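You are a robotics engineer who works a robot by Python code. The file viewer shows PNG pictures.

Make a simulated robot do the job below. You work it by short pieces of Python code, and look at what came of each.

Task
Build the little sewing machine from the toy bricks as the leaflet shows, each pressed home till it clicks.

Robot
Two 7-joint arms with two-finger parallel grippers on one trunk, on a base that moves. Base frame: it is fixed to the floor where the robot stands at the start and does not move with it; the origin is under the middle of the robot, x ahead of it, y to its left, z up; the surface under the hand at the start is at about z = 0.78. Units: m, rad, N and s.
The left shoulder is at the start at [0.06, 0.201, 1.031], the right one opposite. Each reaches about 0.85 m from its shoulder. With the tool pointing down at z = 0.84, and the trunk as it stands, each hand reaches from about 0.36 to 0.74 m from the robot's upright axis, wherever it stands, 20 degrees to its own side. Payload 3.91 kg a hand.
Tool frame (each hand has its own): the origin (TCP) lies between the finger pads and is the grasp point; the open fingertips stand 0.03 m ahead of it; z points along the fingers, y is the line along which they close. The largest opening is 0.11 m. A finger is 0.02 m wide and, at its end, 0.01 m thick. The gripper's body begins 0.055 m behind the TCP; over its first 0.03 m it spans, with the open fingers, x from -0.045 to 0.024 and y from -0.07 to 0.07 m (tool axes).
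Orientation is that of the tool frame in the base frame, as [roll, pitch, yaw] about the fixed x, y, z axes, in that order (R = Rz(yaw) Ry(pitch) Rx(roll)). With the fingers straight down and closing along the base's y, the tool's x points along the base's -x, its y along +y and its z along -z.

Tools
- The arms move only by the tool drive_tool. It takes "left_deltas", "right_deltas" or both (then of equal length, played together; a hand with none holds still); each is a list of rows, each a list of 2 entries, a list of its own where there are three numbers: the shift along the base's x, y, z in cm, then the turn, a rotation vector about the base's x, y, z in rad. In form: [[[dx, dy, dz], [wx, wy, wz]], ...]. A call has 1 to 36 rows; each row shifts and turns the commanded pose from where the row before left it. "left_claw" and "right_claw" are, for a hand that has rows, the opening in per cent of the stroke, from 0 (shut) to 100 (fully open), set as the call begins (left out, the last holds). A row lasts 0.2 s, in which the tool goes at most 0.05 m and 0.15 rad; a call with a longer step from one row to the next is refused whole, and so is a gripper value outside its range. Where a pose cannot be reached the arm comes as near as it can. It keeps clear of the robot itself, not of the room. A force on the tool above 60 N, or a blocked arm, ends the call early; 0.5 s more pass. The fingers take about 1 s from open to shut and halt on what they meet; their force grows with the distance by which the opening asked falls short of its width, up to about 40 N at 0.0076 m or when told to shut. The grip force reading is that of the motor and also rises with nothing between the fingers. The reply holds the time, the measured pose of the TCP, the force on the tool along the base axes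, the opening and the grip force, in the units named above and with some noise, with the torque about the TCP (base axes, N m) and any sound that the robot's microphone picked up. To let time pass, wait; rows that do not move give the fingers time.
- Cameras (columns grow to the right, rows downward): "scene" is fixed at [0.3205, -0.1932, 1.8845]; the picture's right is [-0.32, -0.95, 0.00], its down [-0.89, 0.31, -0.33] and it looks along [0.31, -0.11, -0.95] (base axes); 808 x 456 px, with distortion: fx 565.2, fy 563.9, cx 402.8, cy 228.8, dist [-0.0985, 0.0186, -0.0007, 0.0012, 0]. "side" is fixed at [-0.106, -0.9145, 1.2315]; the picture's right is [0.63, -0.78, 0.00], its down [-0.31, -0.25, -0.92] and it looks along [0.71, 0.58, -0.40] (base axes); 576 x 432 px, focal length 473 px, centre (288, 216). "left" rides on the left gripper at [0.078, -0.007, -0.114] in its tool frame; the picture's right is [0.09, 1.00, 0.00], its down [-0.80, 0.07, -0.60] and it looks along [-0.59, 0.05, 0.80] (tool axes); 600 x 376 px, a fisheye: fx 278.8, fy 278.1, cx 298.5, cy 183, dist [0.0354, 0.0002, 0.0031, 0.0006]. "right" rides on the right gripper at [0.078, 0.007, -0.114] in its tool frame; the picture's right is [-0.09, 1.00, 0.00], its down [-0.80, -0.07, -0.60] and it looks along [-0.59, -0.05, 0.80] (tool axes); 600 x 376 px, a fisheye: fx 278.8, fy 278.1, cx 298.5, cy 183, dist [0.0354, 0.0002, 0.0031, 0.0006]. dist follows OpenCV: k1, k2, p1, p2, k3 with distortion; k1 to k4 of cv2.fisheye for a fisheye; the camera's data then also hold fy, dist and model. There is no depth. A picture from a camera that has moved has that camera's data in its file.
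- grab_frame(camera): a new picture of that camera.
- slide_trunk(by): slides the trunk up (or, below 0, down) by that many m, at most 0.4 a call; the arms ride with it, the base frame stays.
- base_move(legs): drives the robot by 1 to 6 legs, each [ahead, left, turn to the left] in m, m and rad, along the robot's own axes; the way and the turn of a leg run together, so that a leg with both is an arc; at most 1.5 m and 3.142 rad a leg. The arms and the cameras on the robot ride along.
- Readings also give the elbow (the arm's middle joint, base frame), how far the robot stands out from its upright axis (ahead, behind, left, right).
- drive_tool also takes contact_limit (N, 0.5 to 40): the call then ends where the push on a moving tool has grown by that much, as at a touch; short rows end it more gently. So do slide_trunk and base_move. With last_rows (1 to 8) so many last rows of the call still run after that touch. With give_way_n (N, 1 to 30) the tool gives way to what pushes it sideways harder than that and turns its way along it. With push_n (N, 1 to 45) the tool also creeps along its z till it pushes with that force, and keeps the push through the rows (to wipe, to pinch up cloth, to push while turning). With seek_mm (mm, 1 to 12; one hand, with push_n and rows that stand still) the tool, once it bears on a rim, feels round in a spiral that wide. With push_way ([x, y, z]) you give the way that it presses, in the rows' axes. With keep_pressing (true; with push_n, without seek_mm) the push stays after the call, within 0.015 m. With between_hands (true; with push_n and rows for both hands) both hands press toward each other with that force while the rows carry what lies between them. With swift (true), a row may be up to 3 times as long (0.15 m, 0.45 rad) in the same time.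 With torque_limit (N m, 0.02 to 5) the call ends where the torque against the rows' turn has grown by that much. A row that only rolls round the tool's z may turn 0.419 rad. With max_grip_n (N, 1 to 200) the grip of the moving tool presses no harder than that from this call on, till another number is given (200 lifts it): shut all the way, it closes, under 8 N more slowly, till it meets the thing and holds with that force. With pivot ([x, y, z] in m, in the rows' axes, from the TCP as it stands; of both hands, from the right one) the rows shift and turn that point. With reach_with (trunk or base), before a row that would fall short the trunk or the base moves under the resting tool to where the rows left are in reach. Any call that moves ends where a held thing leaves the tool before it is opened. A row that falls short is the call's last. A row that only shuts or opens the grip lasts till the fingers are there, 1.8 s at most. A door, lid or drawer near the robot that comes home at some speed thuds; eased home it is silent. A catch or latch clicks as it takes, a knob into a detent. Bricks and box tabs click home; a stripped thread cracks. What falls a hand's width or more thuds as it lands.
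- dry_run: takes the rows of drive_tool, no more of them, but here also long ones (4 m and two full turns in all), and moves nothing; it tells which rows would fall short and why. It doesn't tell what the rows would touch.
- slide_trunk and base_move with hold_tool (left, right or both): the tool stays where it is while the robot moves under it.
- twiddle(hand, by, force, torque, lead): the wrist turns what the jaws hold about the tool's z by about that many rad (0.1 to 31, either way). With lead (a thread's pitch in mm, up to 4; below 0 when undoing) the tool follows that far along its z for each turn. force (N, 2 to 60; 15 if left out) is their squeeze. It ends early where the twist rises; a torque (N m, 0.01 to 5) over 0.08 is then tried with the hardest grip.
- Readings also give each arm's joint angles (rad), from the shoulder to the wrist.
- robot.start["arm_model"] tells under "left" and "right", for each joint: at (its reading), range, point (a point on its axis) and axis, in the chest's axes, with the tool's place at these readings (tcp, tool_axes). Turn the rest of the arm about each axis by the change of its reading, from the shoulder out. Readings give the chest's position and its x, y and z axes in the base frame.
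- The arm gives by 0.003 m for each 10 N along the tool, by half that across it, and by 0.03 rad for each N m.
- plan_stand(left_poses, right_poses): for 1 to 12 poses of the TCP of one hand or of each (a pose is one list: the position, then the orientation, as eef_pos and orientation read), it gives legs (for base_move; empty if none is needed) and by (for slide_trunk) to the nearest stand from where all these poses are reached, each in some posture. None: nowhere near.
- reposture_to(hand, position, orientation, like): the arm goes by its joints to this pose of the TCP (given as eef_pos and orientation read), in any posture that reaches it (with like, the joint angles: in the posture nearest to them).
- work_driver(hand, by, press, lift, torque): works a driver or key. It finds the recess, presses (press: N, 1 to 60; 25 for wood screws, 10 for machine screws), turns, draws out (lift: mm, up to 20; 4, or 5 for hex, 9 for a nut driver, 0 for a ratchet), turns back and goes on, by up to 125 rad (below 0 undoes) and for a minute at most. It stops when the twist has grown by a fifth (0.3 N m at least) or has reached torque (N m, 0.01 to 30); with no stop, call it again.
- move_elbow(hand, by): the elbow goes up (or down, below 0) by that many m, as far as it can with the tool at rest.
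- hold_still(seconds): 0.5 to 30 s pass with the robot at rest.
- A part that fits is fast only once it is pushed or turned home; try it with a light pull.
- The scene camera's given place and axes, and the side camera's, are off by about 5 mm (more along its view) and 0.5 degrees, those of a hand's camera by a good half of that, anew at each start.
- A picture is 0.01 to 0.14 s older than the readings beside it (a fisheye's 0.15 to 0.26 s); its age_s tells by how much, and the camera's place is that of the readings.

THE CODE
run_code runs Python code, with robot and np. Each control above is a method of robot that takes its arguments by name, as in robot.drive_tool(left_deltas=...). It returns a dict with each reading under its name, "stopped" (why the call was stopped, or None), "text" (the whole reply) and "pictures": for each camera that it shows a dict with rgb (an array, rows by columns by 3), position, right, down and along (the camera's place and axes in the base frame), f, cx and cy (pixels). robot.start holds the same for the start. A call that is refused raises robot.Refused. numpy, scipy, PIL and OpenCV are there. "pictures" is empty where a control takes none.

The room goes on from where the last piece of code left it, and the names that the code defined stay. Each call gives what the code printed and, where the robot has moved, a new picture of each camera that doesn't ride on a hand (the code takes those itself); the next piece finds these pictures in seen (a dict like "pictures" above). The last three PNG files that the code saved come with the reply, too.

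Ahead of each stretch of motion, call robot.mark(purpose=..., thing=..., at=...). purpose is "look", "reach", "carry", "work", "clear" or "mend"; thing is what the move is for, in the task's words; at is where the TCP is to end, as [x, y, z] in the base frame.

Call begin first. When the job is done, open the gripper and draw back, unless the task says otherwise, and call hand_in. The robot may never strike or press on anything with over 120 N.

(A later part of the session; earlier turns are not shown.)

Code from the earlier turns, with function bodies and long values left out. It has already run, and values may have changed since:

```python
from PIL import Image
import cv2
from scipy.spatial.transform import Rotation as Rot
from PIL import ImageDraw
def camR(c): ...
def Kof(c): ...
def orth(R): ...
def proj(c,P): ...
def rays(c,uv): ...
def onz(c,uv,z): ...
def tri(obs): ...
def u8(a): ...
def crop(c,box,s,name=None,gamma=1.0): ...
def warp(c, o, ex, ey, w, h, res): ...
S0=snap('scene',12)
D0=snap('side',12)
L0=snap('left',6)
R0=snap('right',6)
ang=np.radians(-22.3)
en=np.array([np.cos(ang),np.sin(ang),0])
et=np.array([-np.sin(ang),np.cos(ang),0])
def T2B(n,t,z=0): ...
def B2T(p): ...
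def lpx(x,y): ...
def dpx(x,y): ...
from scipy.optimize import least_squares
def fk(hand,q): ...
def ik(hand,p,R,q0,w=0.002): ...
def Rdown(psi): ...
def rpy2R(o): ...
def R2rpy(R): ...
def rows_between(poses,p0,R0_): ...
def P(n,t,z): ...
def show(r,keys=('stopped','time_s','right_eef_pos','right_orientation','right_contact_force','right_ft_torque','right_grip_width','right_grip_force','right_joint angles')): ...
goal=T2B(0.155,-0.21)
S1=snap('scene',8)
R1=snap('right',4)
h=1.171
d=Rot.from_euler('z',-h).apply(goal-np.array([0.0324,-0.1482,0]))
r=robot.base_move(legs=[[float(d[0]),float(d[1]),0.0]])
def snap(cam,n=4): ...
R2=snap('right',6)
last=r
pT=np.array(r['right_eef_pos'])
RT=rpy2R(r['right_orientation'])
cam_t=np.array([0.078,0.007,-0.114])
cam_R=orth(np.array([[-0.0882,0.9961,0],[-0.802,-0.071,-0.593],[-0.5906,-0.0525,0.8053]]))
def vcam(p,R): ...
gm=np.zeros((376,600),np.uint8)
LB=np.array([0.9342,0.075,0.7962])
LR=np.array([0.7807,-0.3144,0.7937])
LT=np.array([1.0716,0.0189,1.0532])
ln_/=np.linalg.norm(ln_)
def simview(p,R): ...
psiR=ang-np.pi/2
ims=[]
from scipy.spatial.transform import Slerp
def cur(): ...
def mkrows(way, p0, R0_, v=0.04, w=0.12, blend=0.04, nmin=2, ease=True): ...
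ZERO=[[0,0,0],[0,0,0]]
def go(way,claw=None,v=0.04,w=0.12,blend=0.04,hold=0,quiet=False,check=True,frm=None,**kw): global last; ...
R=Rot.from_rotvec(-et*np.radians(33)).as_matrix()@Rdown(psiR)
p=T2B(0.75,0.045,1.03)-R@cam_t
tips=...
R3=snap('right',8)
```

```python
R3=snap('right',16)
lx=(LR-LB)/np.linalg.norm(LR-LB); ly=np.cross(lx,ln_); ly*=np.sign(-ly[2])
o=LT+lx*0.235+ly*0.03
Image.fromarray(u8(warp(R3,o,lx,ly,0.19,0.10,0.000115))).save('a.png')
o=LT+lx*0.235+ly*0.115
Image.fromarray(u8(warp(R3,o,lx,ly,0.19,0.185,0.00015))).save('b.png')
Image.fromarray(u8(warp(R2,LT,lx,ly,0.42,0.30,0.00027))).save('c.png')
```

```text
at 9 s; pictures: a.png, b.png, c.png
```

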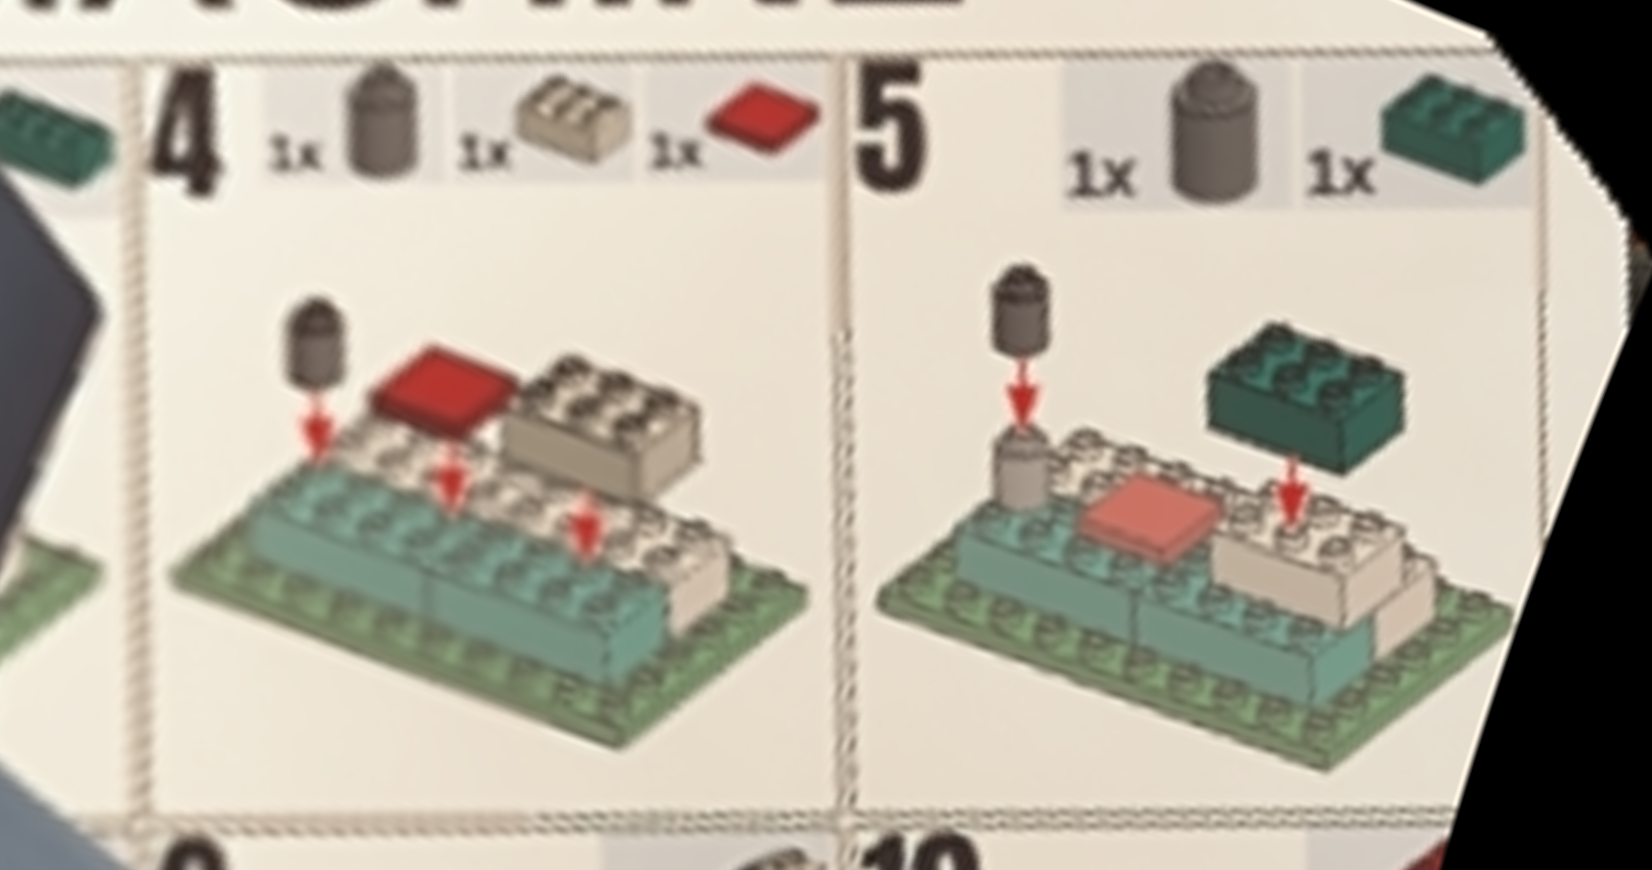

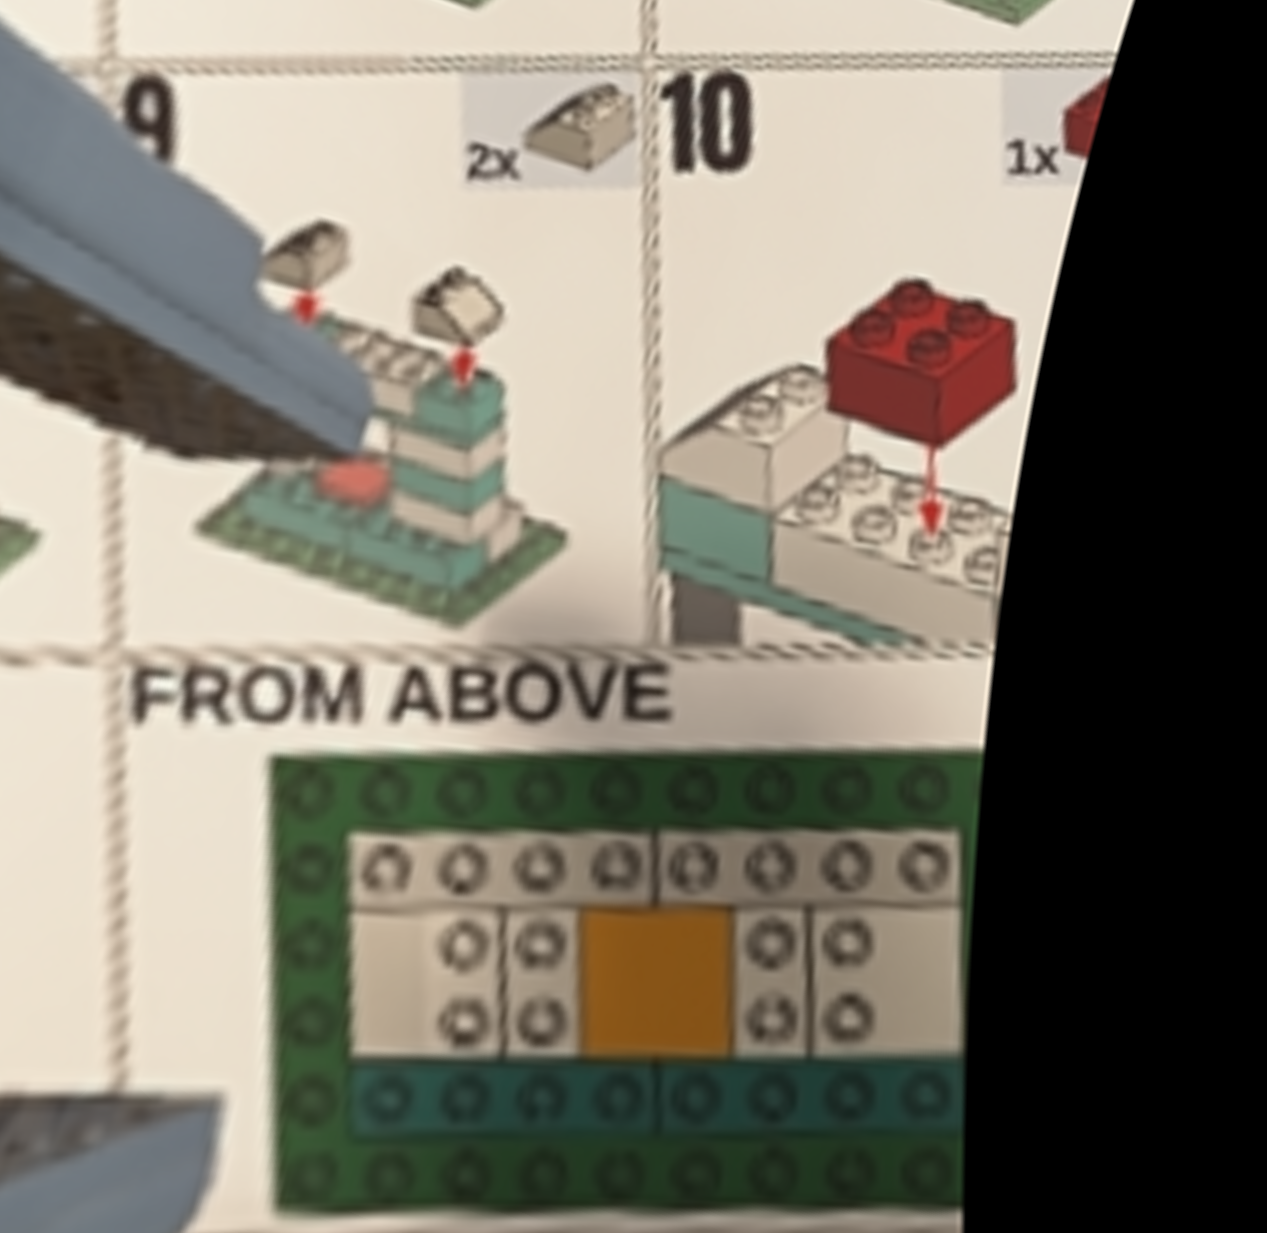

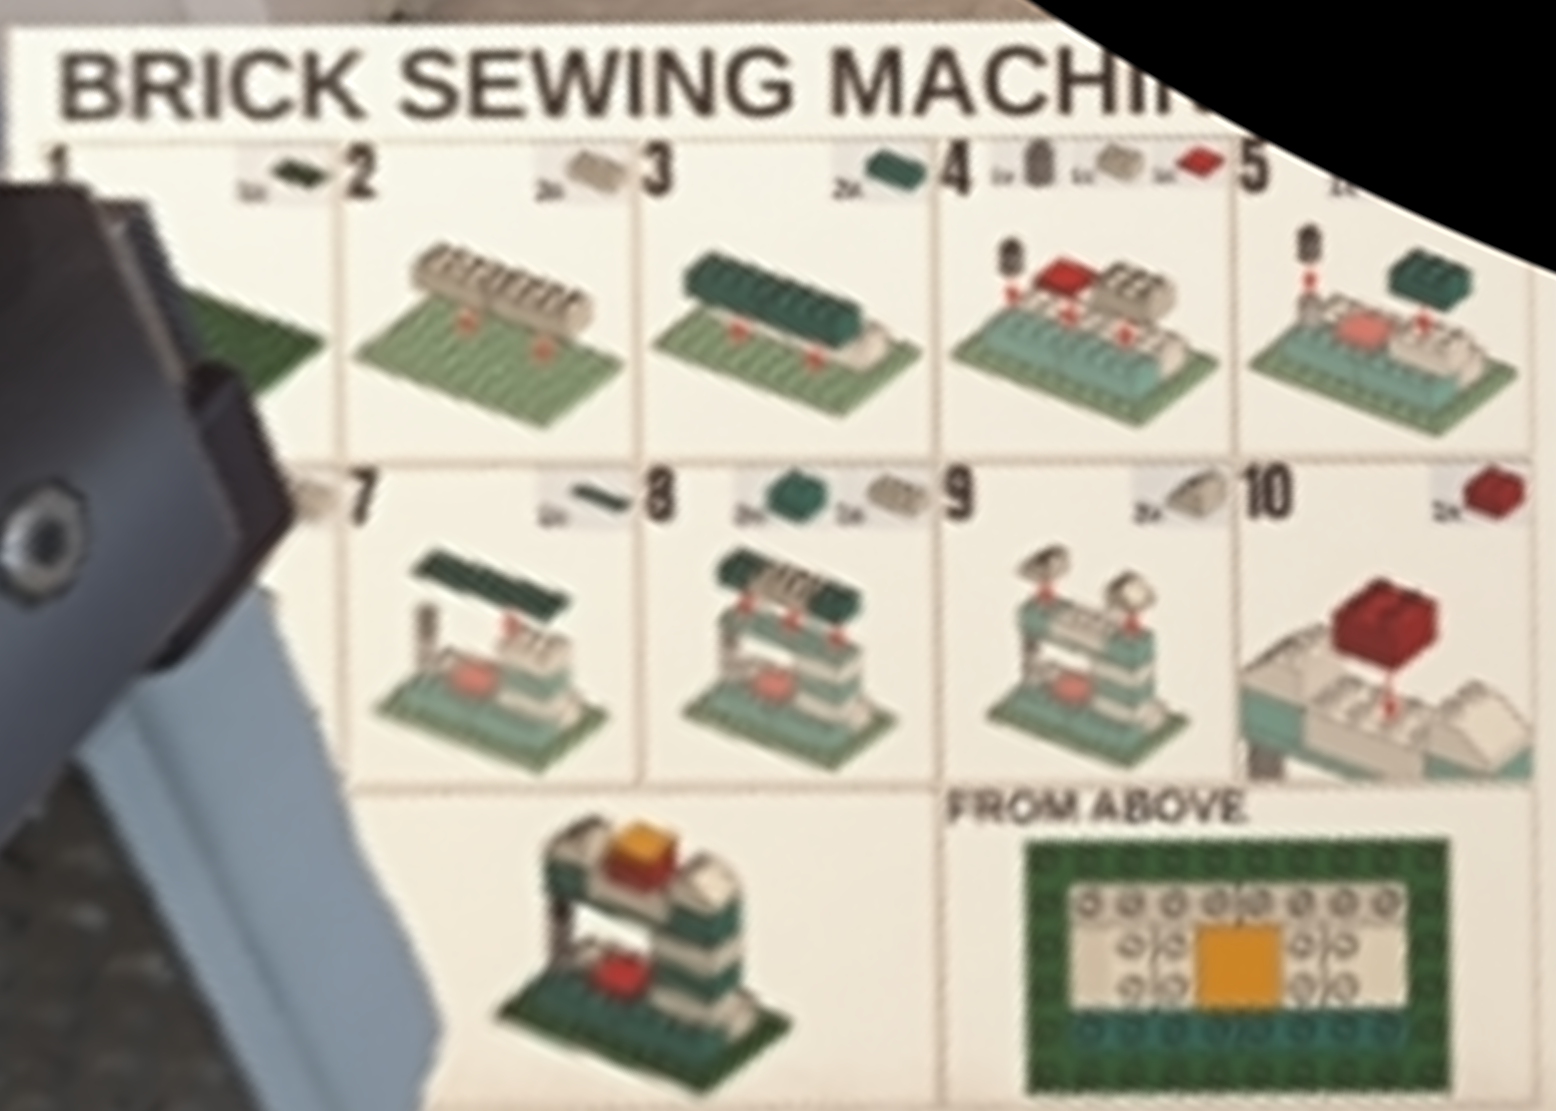

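```python
def boxedges(lo,hi):
    E=[]
    for ax in range(3):
        o=[i for i in range(3) if i!=ax]
        for a in (lo,hi):
            for b in (lo,hi):
                p=np.zeros(3);q=np.zeros(3);p[o[0]]=q[o[0]]=a[o[0]];p[o[1]]=q[o[1]]=b[o[1]];p[ax]=lo[ax];q[ax]=hi[ax];E.append(np.linspace(p,q,8))
    return E
def overlay(c,box,s,curves,name=None,gamma=1.0,col=(255,0,255),pts=None):
    a=np.ascontiguousarray(crop(c,box,s,None,gamma))
    for cv_ in curves:
        uv=(proj(c,cv_)-np.array(box[:2])+0.5)*s-0.5
        cv2.polylines(a,[np.round(uv*16).astype(np.int32)],False,col,1,cv2.LINE_AA,4)
    if pts is not None:
        for P_,cl in pts:
            for u in (proj(c,P_)-np.array(box[:2])+0.5)*s-0.5: cv2.circle(a,tuple(np.round(u*16).astype(int).tolist()),16,cl,-1,cv2.LINE_AA,4)
    if name: Image.fromarray(a).save(name)
    return a
def toolcam(c):
    d=dict(c); d['position']=cam_t.copy(); d['right'],d['down'],d['along']=cam_R; return d
def fing(w): return boxedges((-.01,w/2,-0.01),(.01,w/2+.01,.03))+boxedges((-.01,-w/2-.01,-0.01),(.01,-w/2,.03))
a=overlay(toolcam(R2),(150,105,250,205),7,fing(0.11),gamma=0.7); b=overlay(toolcam(R2),(370,105,470,205),7,fing(0.11),gamma=0.7)
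c_=overlay(toolcam(R3),(190,105,290,205),7,fing(0.055),gamma=0.7); d=overlay(toolcam(R3),(320,105,420,205),7,fing(0.055),gamma=0.7)
Image.fromarray(np.vstack([np.hstack([a,b]),np.hstack([c_,d])])).save('a.png')
Image.fromarray(u8(warp(R1,LT+ly*0.1,lx,ly,0.25,0.20,0.0002))).save('b.png')
D2=snap('side',4); crop(D2,(240,80,330,170),10,'c.png',0.7)
```

```text
at 9 s; pictures: a.png, b.png, c.png
```

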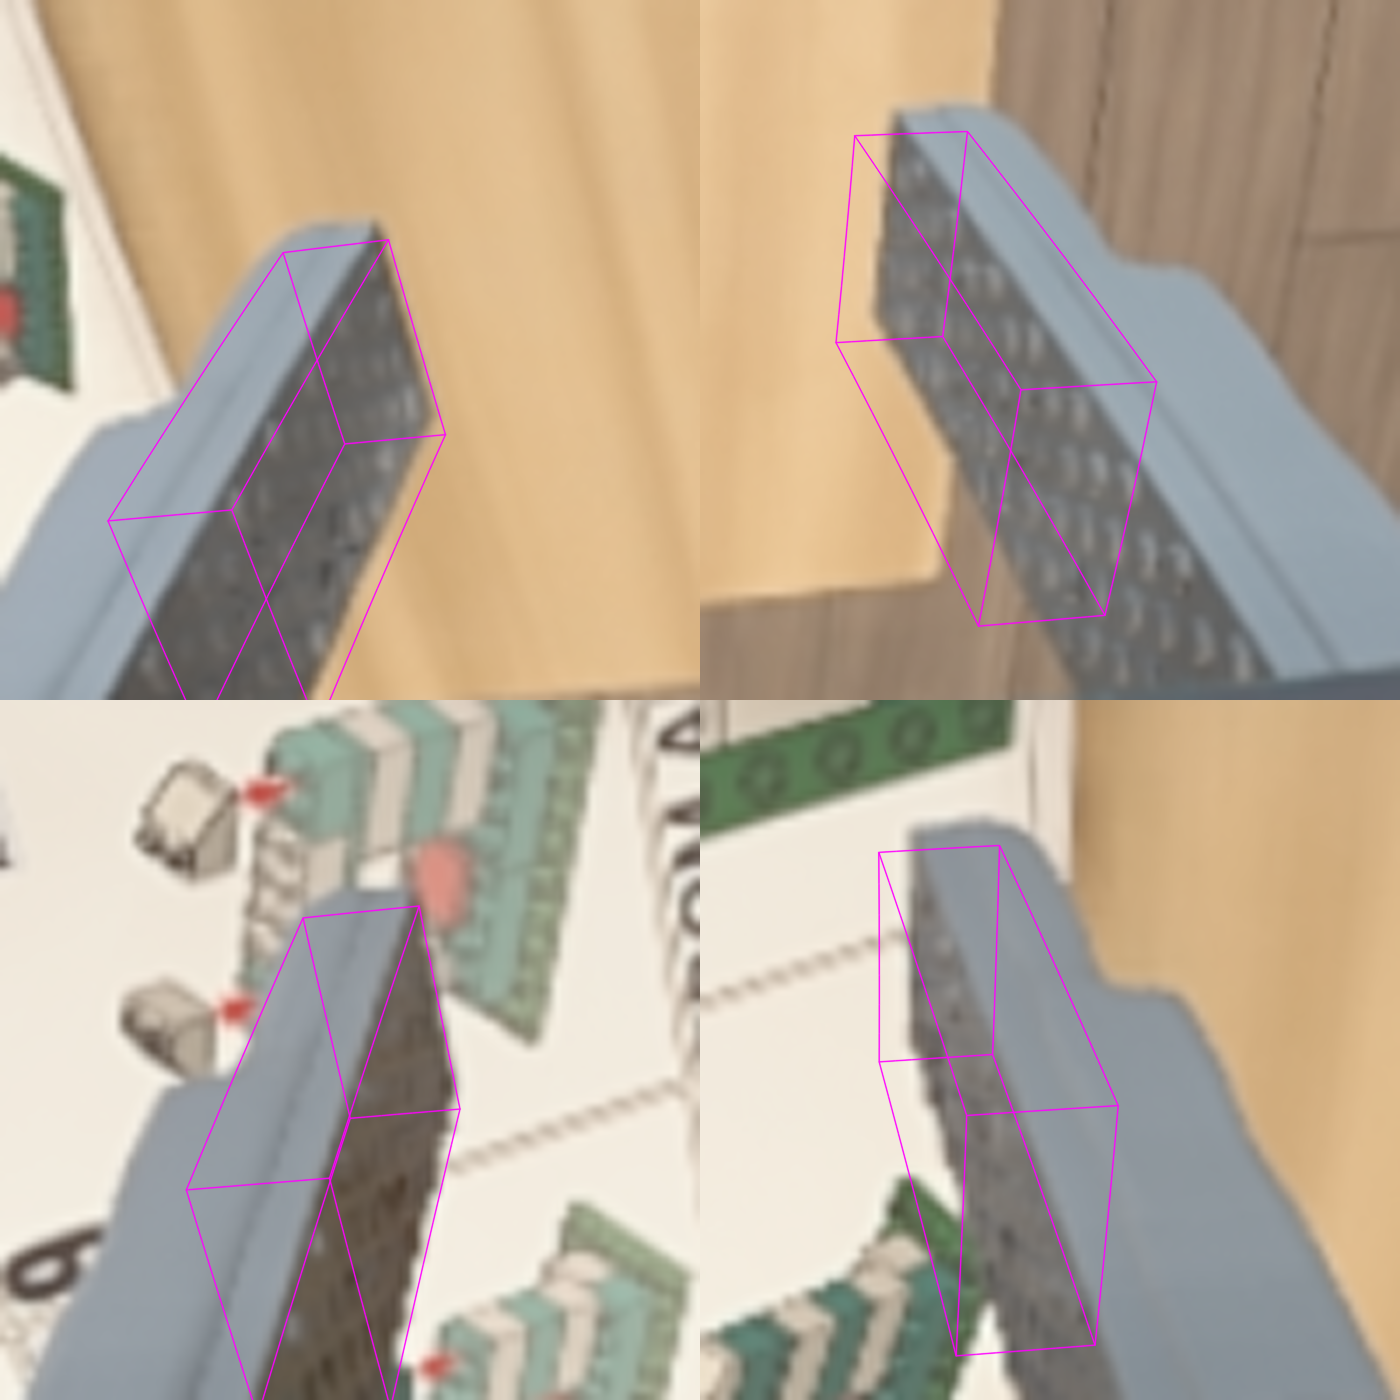

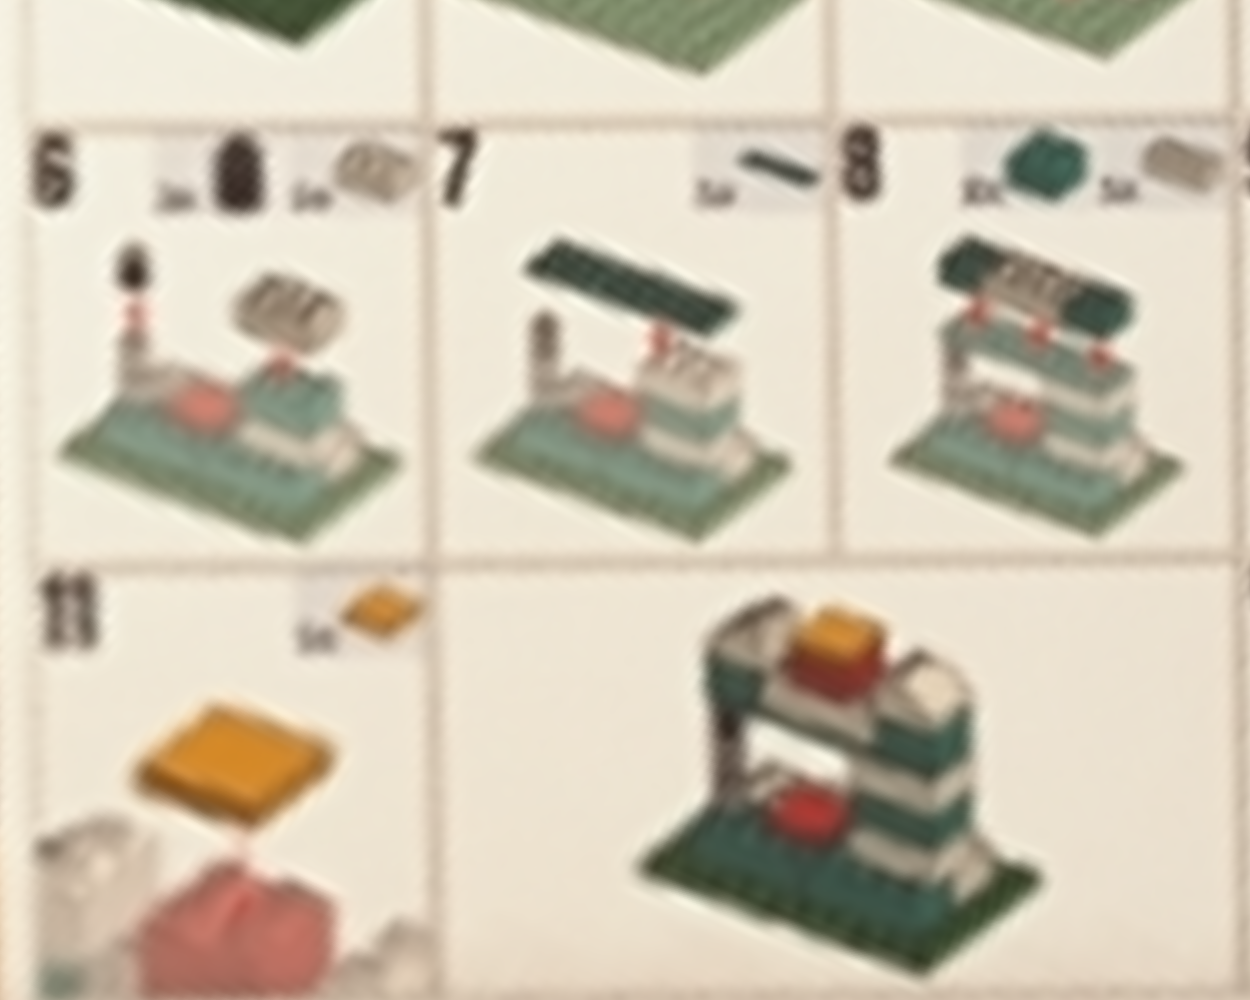

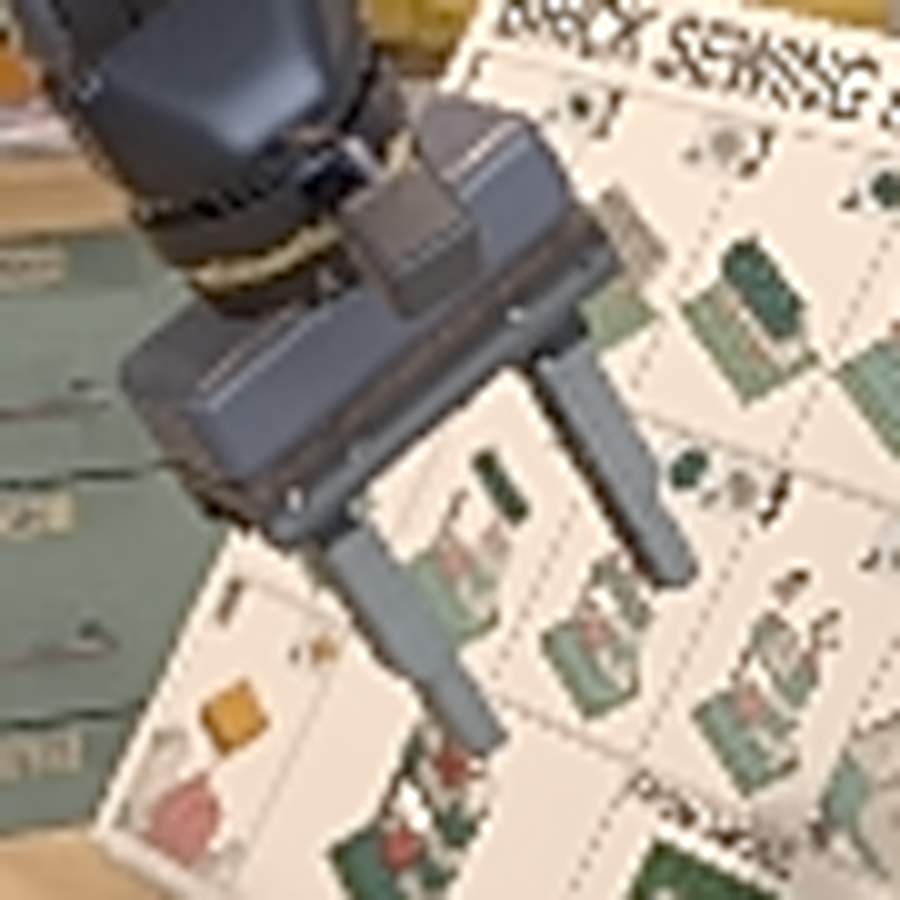

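```python
from scipy.ndimage import map_coordinates, gaussian_filter
cam_t0=cam_t.copy(); cam_R0=cam_R.copy()
# nominal mount from the two start pictures' mean
print(camR(R0)@Rdown(np.pi), camR(L0)@Rdown(np.pi),sep='\n')
def feat(c,gamma=0.75):
    if 'F' not in c:
        c['F']=np.stack([gaussian_filter(255*(np.clip(c['rgb'][...,k],0,255)/255.)**gamma,0.3) for k in range(3)],0)
    return c['F']
def samp(F,uv):
    return np.stack([map_coordinates(F[k],[uv[...,1],uv[...,0]],order=3 if False else 1,mode='nearest') for k in range(3)],-1)
def find_edges(c,P,Tn,rng=3.0,thr=6.0,sig=None):
    # for 3D points P with tangents Tn: subpixel edge along the picture normal
    uv=proj(c,P); t=proj(c,P+Tn*1e-4)-uv; t/=np.linalg.norm(t,axis=1)[:,None]+1e-12; n=np.c_[-t[:,1],t[:,0]]
    s=np.arange(-rng-1.0,rng+1.01,0.1); F=feat(c)
    prof=sum(samp(F,uv[:,None]+n[:,None]*s[None,:,None]+t[:,None]*k) for k in (-1,0,1))/3
    g=np.linalg.norm(prof[:,10:]-prof[:,:-10],axis=2); sg=(s[10:]+s[:-10])/2
    g=gaussian_filter(g,(0,3),mode='nearest')
    w=np.exp(-0.5*(sg/(sig or rng))**2)
    pk=np.zeros_like(g,bool); pk[:,1:-1]=(g[:,1:-1]>=g[:,:-2])&(g[:,1:-1]>g[:,2:])
    sc=np.where(pk&(np.abs(sg)<=rng),g*w,0); i=sc.argmax(1); ar=np.arange(len(P))
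    ok=(sc[ar,i]>0)&(g[ar,i]>thr)&(uv[:,0]>2)&(uv[:,0]<c['rgb'].shape[1]-3)&(uv[:,1]>2)&(uv[:,1]<c['rgb'].shape[0]-3)
    return uv+n*sg[i][:,None],n,ok,g[ar,i]
def seg(p,q,step=0.0015,m=0.0015):
    p=np.array(p,float);q=np.array(q,float);L=np.linalg.norm(q-p);d=(q-p)/L;n=max(2,int((L-2*m)/step)+1)
    return p+np.linspace(m,L-m,n)[:,None]*d,np.tile(d,(n,1))
def cat(L): return np.vstack([a for a,b in L]),np.vstack([b for a,b in L])
def mount(x): return cam_t0+x[:3], cam_R0@Rot.from_rotvec(x[3:6]).as_matrix().T
def tcam(c,x):
    d=dict(c); t,R=mount(x); d['position']=t; d['right'],d['down'],d['along']=R; return d
def finger_model(w,zt=0.03,hx=0.01):
    L=[]
    for s in (-1,1):
        y=s*w/2
        L+=[seg((-hx,y,zt),(hx,y,zt)),seg((-hx,y,zt),(-hx,y,0.003)),seg((hx,y,zt),(hx,y,-0.018)),seg((hx,y,zt),(hx,y+s*0.007,zt),0.001,0.001)]
    return cat(L)
def unpx(x,y,box,s): return ((x+0.5)/s-0.5+box[0],(y+0.5)/s-0.5+box[1])
obs=[((.01,-.055,.03),unpx(376,221,(150,105),7)),((-.01,-.055,.03),unpx(436,417,(150,105),7)),((.01,.055,.03),unpx(195,112,(370,105),7)),((-.01,.055,.03),unpx(174,315,(370,105),7)),
((.01,-.0275,.03),unpx(412,188,(190,105),7)),((-.01,-.0275,.03),unpx(455,392,(190,105),7)),((.01,.0275,.03),unpx(208,130,(320,105),7)),((-.01,.0275,.03),unpx(211,340,(320,105),7))]
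prior=np.r_[[0.003]*3,[0.0055]*3]
s=least_squares(lambda x:np.r_[(proj(tcam(R2,x),[o[0] for o in obs])-[o[1] for o in obs]).ravel()/0.3,x/prior],np.zeros(6)); print(s.x,s.fun.round(1))
xm=s.x
FV=[(R2,0.11),(R3,0.055)]
for it in range(3):
    fd=[]
    for c,w in FV:
        feat(c); Pm,Tm=finger_model(w); e,n,ok,g=find_edges(tcam(c,xm),Pm,Tm,1.5); fd.append((c,w,e,n,ok))
    def fres(x,zt=0.03,hx=0.01): return np.concatenate([(((proj(tcam(c,x),finger_model(w)[0]*[hx/0.01,1,1]+[0,0,zt-0.03])-e)*n).sum(1))[ok] for c,w,e,n,ok in fd])
    s=least_squares(lambda x:np.r_[fres(x)/0.6,x/prior],xm,loss='soft_l1'); xm=s.x; print(xm,np.std(fres(xm)))
a=overlay(tcam(R2,xm),(150,105,250,205),7,fing(0.11),gamma=0.7); b=overlay(tcam(R2,xm),(370,105,470,205),7,fing(0.11),gamma=0.7)
c_=overlay(tcam(R3,xm),(190,105,290,205),7,fing(0.055),gamma=0.7); d=overlay(tcam(R3,xm),(320,105,420,205),7,fing(0.055),gamma=0.7)
Image.fromarray(np.vstack([np.hstack([a,b]),np.hstack([c_,d])])).save('a.png')
```

```text
[[-0.0882  0.9961  0.0013]
 [-0.8022 -0.0703 -0.5929]
 [-0.5904 -0.0534  0.8053]]
[[ 0.0876  0.9961 -0.0009]
 [-0.8023  0.07   -0.5928]
 [-0.5904  0.0526  0.8053]]
[-0.0029 -0.0009  0.0061  0.0019 -0.0124  0.0043] [-1.1 -0.6 -0.5  2.2 -0.  -2.1 -0.2  3.7  2.3 -2.6  2.7  0.9 -0.8 -2.5 -2.6  1.4 -1.  -0.3  2.   0.3 -2.3  0.8]
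[-0.0031 -0.0019  0.0059 -0.0031 -0.0114  0.0018] 0.5685572891435755
[-0.0034 -0.0022  0.0057 -0.0046 -0.0093  0.0008] 0.5454374232572102
[-0.0033 -0.0022  0.0058 -0.0046 -0.0097  0.0008] 0.5458383473114136
at 9 s; pictures: a.png
```

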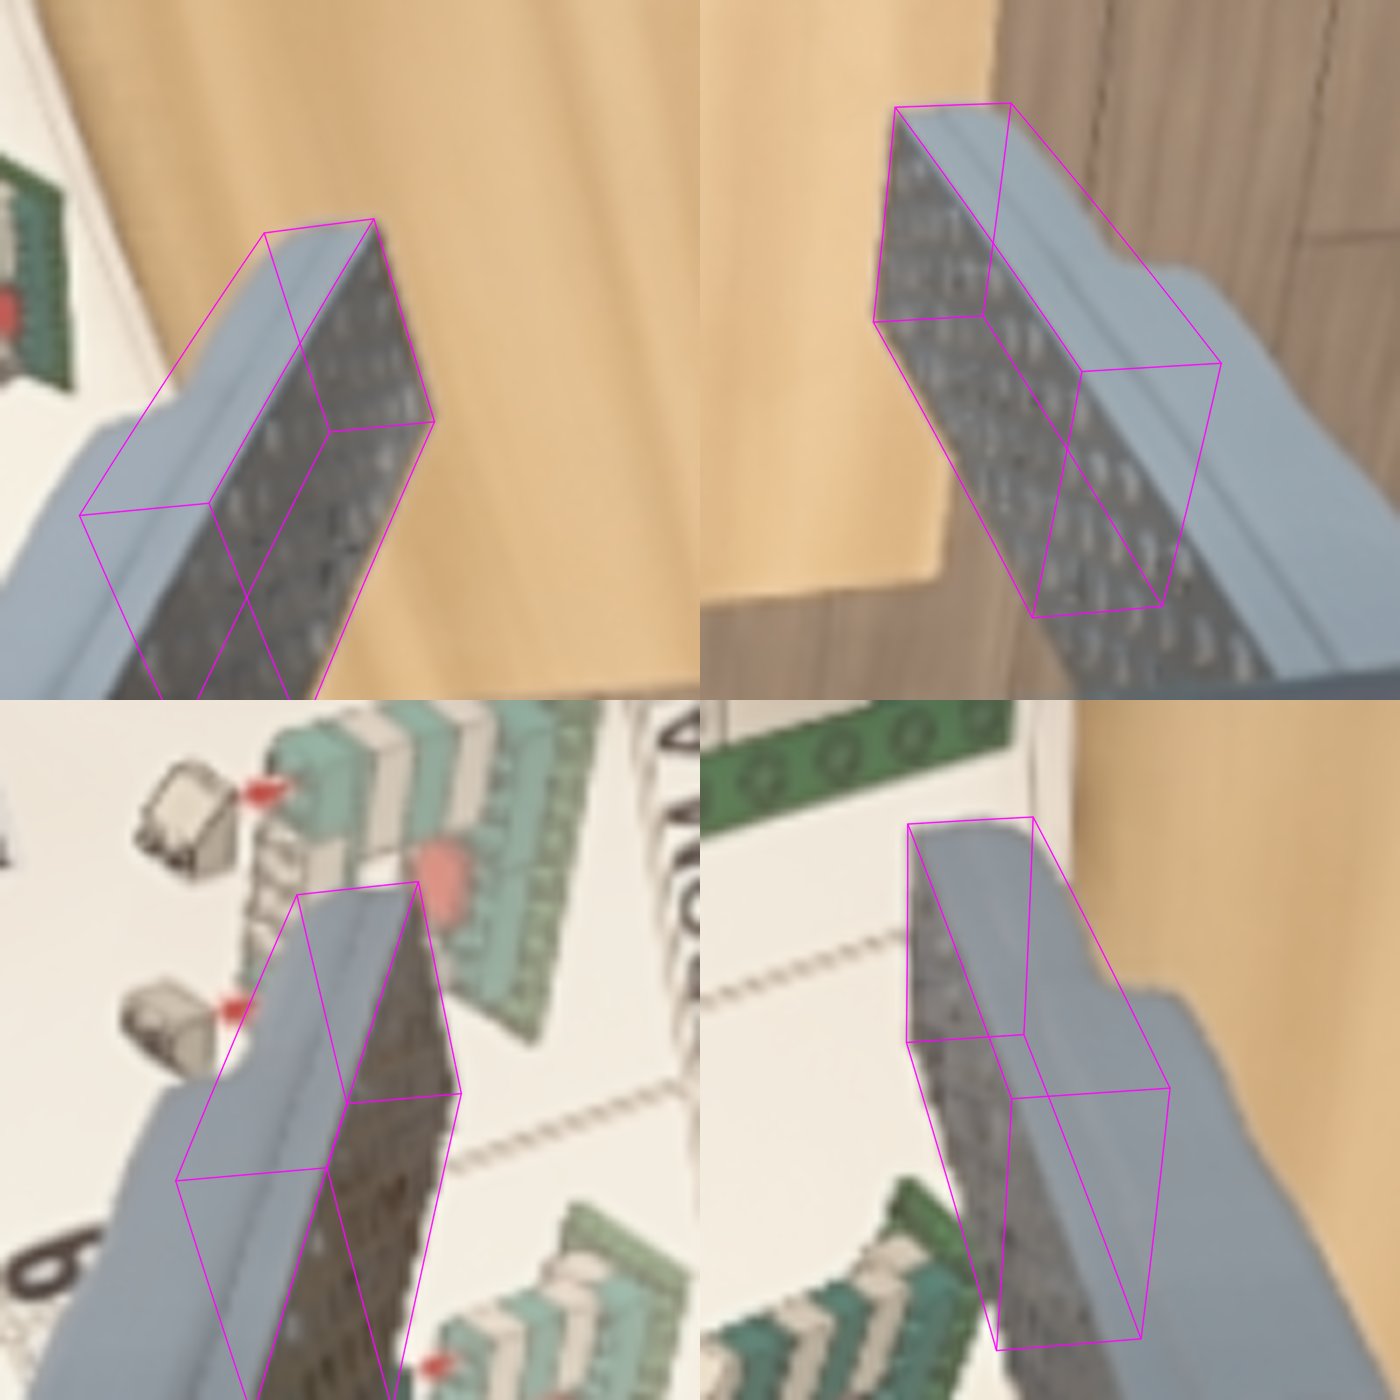

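```python
def tool_of(c):
    R=orth(camR(c)).T@cam_R0; return c['position']-R@cam_t0,R
def hcam(c,x=None,dp=None):
    if x is None: x=xm
    feat(c); p,R=tool_of(c)
    if dp is not None: p=p+dp[:3]; R=Rot.from_rotvec(dp[3:]).as_matrix()@R
    t,Rc=mount(x); d=dict(c); d['position']=p+R@t; d['right'],d['down'],d['along']=Rc@R.T; d['tool']=(p,R); return d
def fcam(c,x):
    feat(c); d=dict(c); d['position']=c['position']+x[:3]; d['right'],d['down'],d['along']=orth(camR(c))@Rot.from_rotvec(x[3:]).as_matrix().T; return d
def topview(c,n1,t1,w,h,z,res,name=None):
    a=u8(warp(c,T2B(n1,t1,z),-et,-en,w,h,res))
    if name: Image.fromarray(a).save(name)
    return a
ims=[topview(c,0.74,0.16,0.2,0.15,0.785,0.0003) for c in (hcam(R3),hcam(R2),hcam(R1),hcam(R0),S0,D0)]
Image.fromarray(np.vstack([np.hstack(ims[:2]),np.hstack(ims[2:4]),np.hstack(ims[4:])])).save('a.png')
crop(R3,(490,0,600,180),7,'b.png')
```

```text
at 9 s; pictures: a.png, b.png
```

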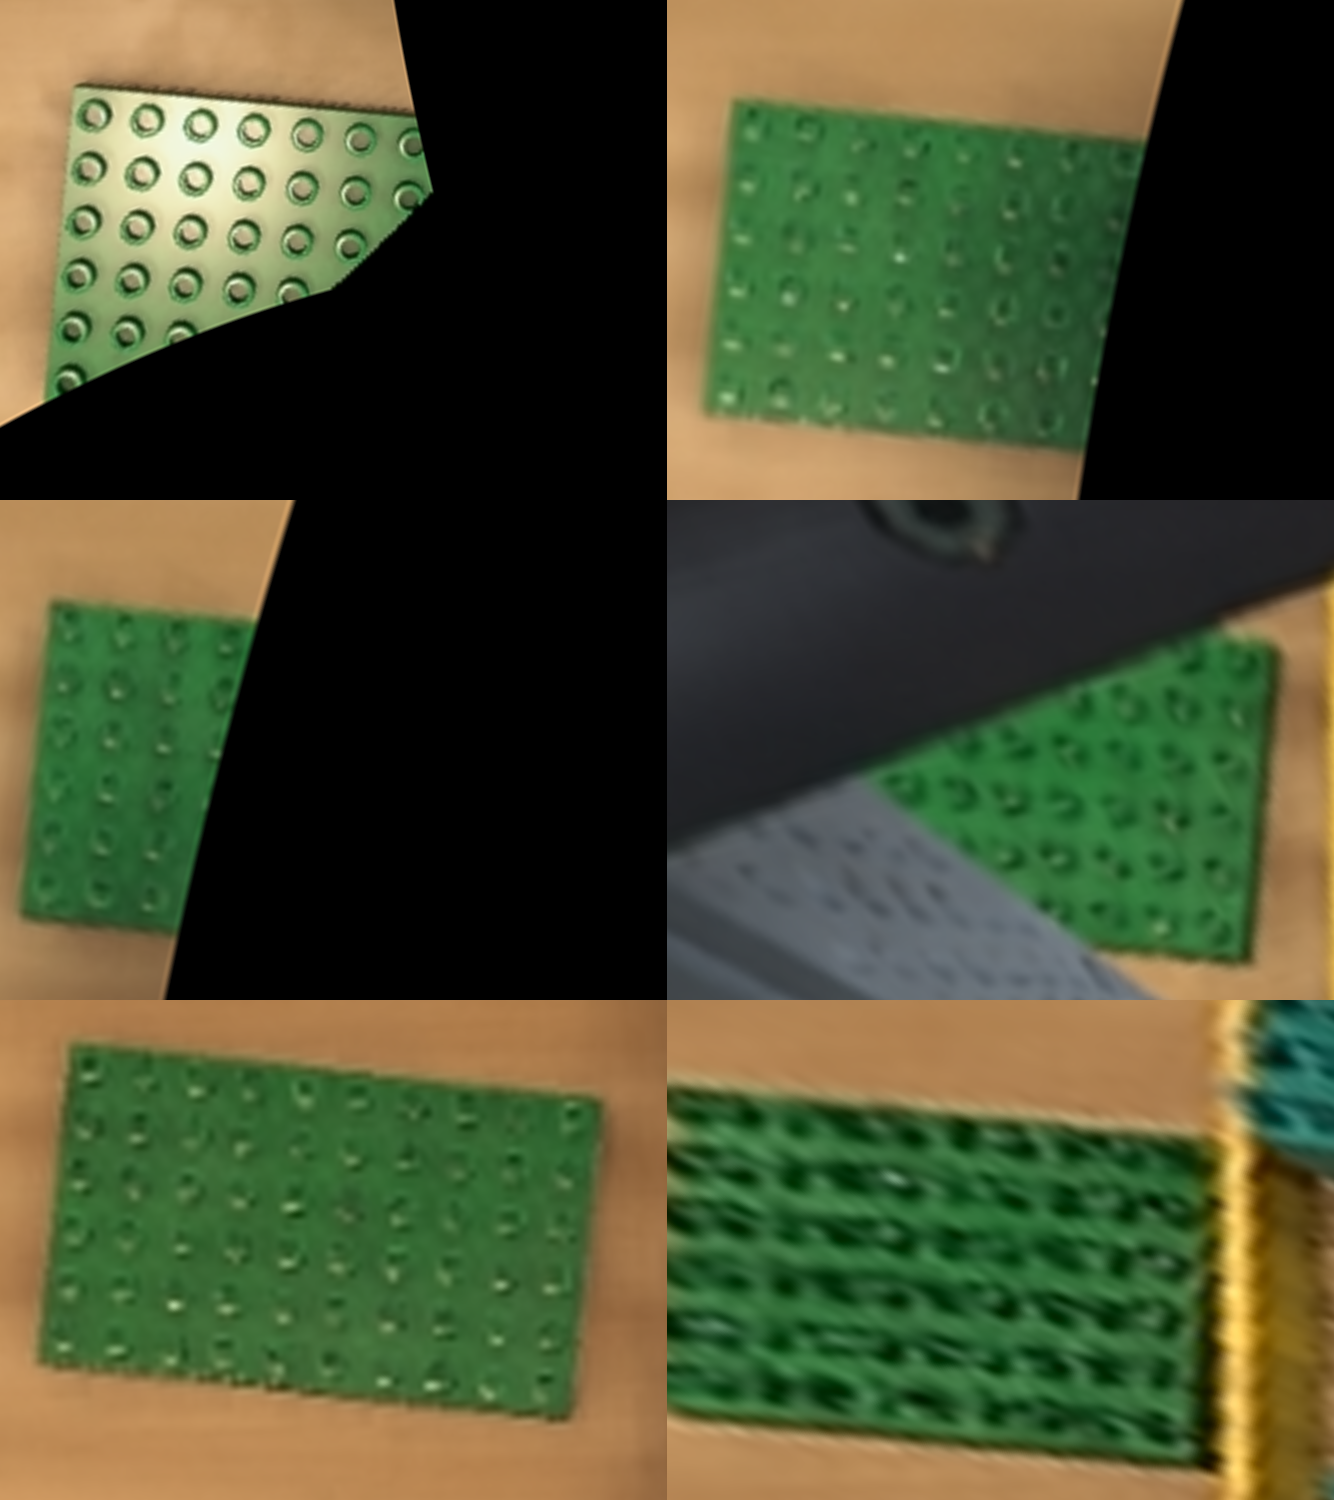

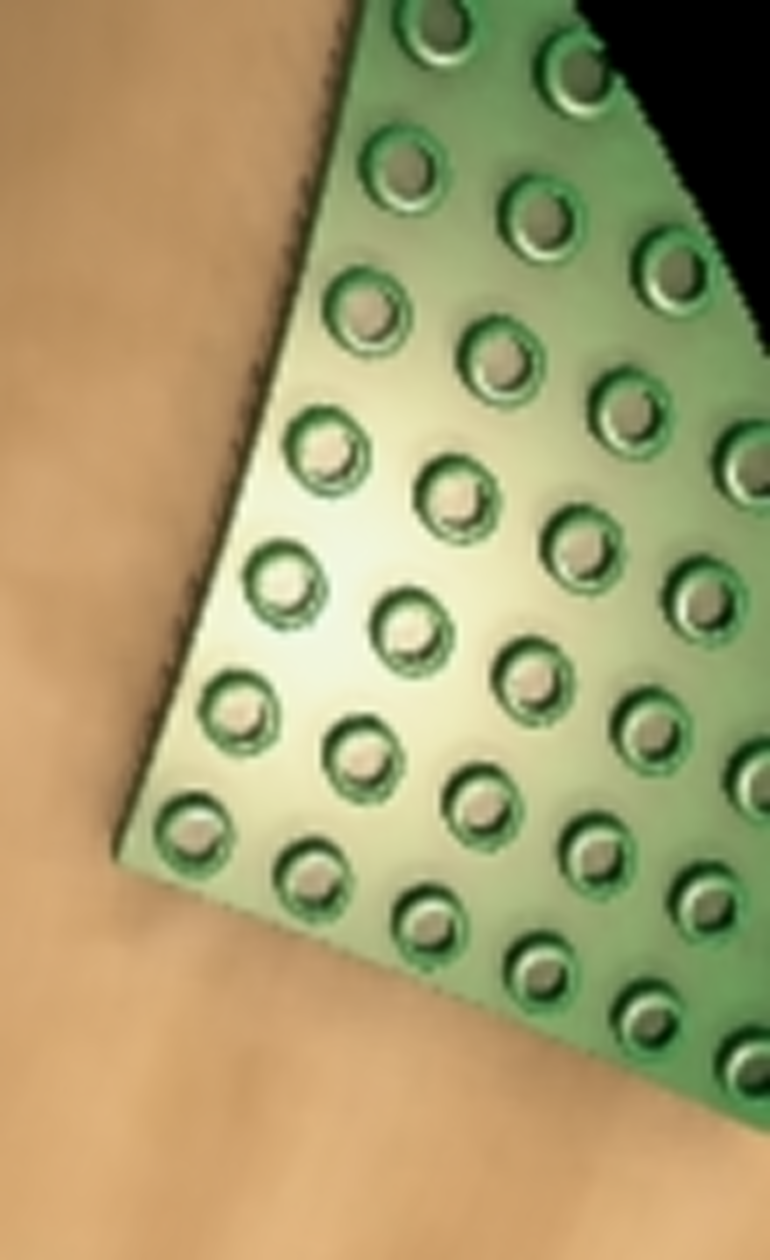

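```python
U_=0.016; HB=0.0192; HP=0.0064; HS=0.0045; RS=0.0047
sp=lambda x,y:unpx(x,y,(295,85),4); dp_=lambda x,y:unpx(x,y,(170,180),4); r2=lambda x,y:unpx(x,y,(0,0),2)
pts={'pBL':[('S',sp(95,599)),('R2',r2(412,142)),('R1',r2(323,70)),('R3',unpx(116,860,(490,0),7))],
'pBR':[('S',sp(402,648)),('R0',r2(730,412))],'pFR':[('S',sp(369,830)),('R0',r2(781,340)),('D',dp_(263,205))],
'pFL':[('S',sp(55,777)),('R2',r2(518,134)),('R1',r2(427,56)),('D',dp_(185,101))],
'tFL':[('S',sp(488,68)),('D',dp_(906,67)),('R2',r2(92,48))],'tFR':[('S',sp(1283,119)),('D',dp_(1567,384))],'tNL':[('S',sp(421,1082)),('D',dp_(64,257)),('R0',r2(816,216))],
'tNR':[('S',(629.5,367)),('D',dp_(487,812)),('R0',r2(272,72))],
'r1':[('S',sp(1128,791)),('D',dp_(731,527)),('R0',r2(363,279))],'r2':[('S',sp(1192,783)),('D',dp_(792,565)),('R0',r2(329,278))],'r3':[('S',sp(1203,843)),('D',dp_(736,597)),('R0',r2(326,243))],'r4':[('S',sp(1140,851)),('D',dp_(676,562)),('R0',r2(358,244))],
'lTL':[('S',(160.5,39)),('D',unpx(354,70,(240,65),7)),('R2',r2(187,578)),('R1',r2(98,523))],'lTR':[('S',(391,46)),('D',unpx(980,210,(240,65),7))],
'lBR':[('S',sp(374,387)),('D',unpx(585,1008,(240,65),7)),('R2',r2(255,32))],'lBL':[('S',(193,173)),('D',unpx(62,695,(240,65),7)),('R1',r2(311,352))],
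'tab':[('S',(140,412.5)),('D',(78.5,190.5)),('R0',r2(1177,262)),('R2',r2(809,374)),('R1',r2(758,319))]}
HV={'R0':R0,'R1':R1,'R2':R2,'R3':R3}
def cams_from(x):
    C={'S':fcam(S0,x[6:12]),'D':fcam(D0,x[12:18])}
    for i,k in enumerate(HV): C[k]=hcam(HV[k],x[:6],x[18+6*i:24+6*i])
    return C
pr=np.r_[prior,[.005,.005,.01,.009,.009,.009],[.008,.008,.006,.009,.009,.009],np.tile([.0006]*3+[.0015]*3,4)]
C=cams_from(np.r_[xm,np.zeros(36)]); P0=np.array([tri([(C[a],b) for a,b in v])[0] for v in pts.values()])
def res(z):
    C=cams_from(z[:42]); Pp=z[42:].reshape(-1,3)
    return np.r_[np.concatenate([(proj(C[a],Pp[i])[0]-b)/0.5 for i,v in enumerate(pts.values()) for a,b in v]),z[:42]/pr,fres(z[:6])/3]
s=least_squares(res,np.r_[xm,np.zeros(36),P0.ravel()],loss='soft_l1',x_scale=0.001); xa=s.x[:42]
print(xa.reshape(-1,6)); print(np.std(s.fun[:100]))
PW=dict(zip(pts,s.x[42:].reshape(-1,3)))
for k,v in PW.items(): print(k,B2T(v))
print(np.linalg.norm(PW['pBL']-PW['pBR']),np.linalg.norm(PW['pFL']-PW['pFR']),np.linalg.norm(PW['pBL']-PW['pFL']))
C=cams_from(xa)
I=Image.fromarray(topview(fcam(S1,xa[6:12]),1.05,-0.03,0.47,0.58,0.803,0.0004)); d=ImageDraw.Draw(I)
I.save('a.png')
```

```text
[[-0.0046 -0.0015  0.0047 -0.0009  0.0011  0.0029]
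 [-0.0046  0.0013 -0.0001  0.0014  0.0073  0.0066]
 [-0.0036 -0.0098  0.0005 -0.0062  0.0059 -0.002 ]
 [-0.0001  0.0001 -0.0001  0.      0.0003  0.0003]
 [-0.0002 -0.0014 -0.0002 -0.0011  0.0014 -0.0017]
 [ 0.0003  0.0006  0.0002  0.001  -0.002   0.0008]
 [ 0.      0.0001  0.      0.0001 -0.     -0.0001]]
0.5816100054115302
pBL [0.7138 0.1388 0.7807]
pBR [ 0.6988 -0.0205  0.7752]
pFR [ 0.603  -0.0112  0.7761]
pFL [0.6186 0.1484 0.7774]
tFL [ 1.0332 -0.0456  0.7897]
tFR [ 1.0351 -0.4899  0.7896]
tNL [ 0.4788 -0.0458  0.7899]
tNR [ 0.4811 -0.4864  0.7881]
r1 [ 0.6463 -0.3908  0.783 ]
r2 [ 0.6523 -0.4232  0.7835]
r3 [ 0.6213 -0.4282  0.7823]
r4 [ 0.6152 -0.3977  0.7813]
lTL [0.9888 0.4324 1.0378]
lTR [0.9938 0.0046 1.0398]
lBR [0.8434 0.0041 0.7753]
lBL [0.8372 0.4322 0.7733]
tab [0.3321 0.4492 0.7687]
0.16008770916383505 0.16043929813926489 0.09579122688438316
at 9 s; pictures: a.png
```

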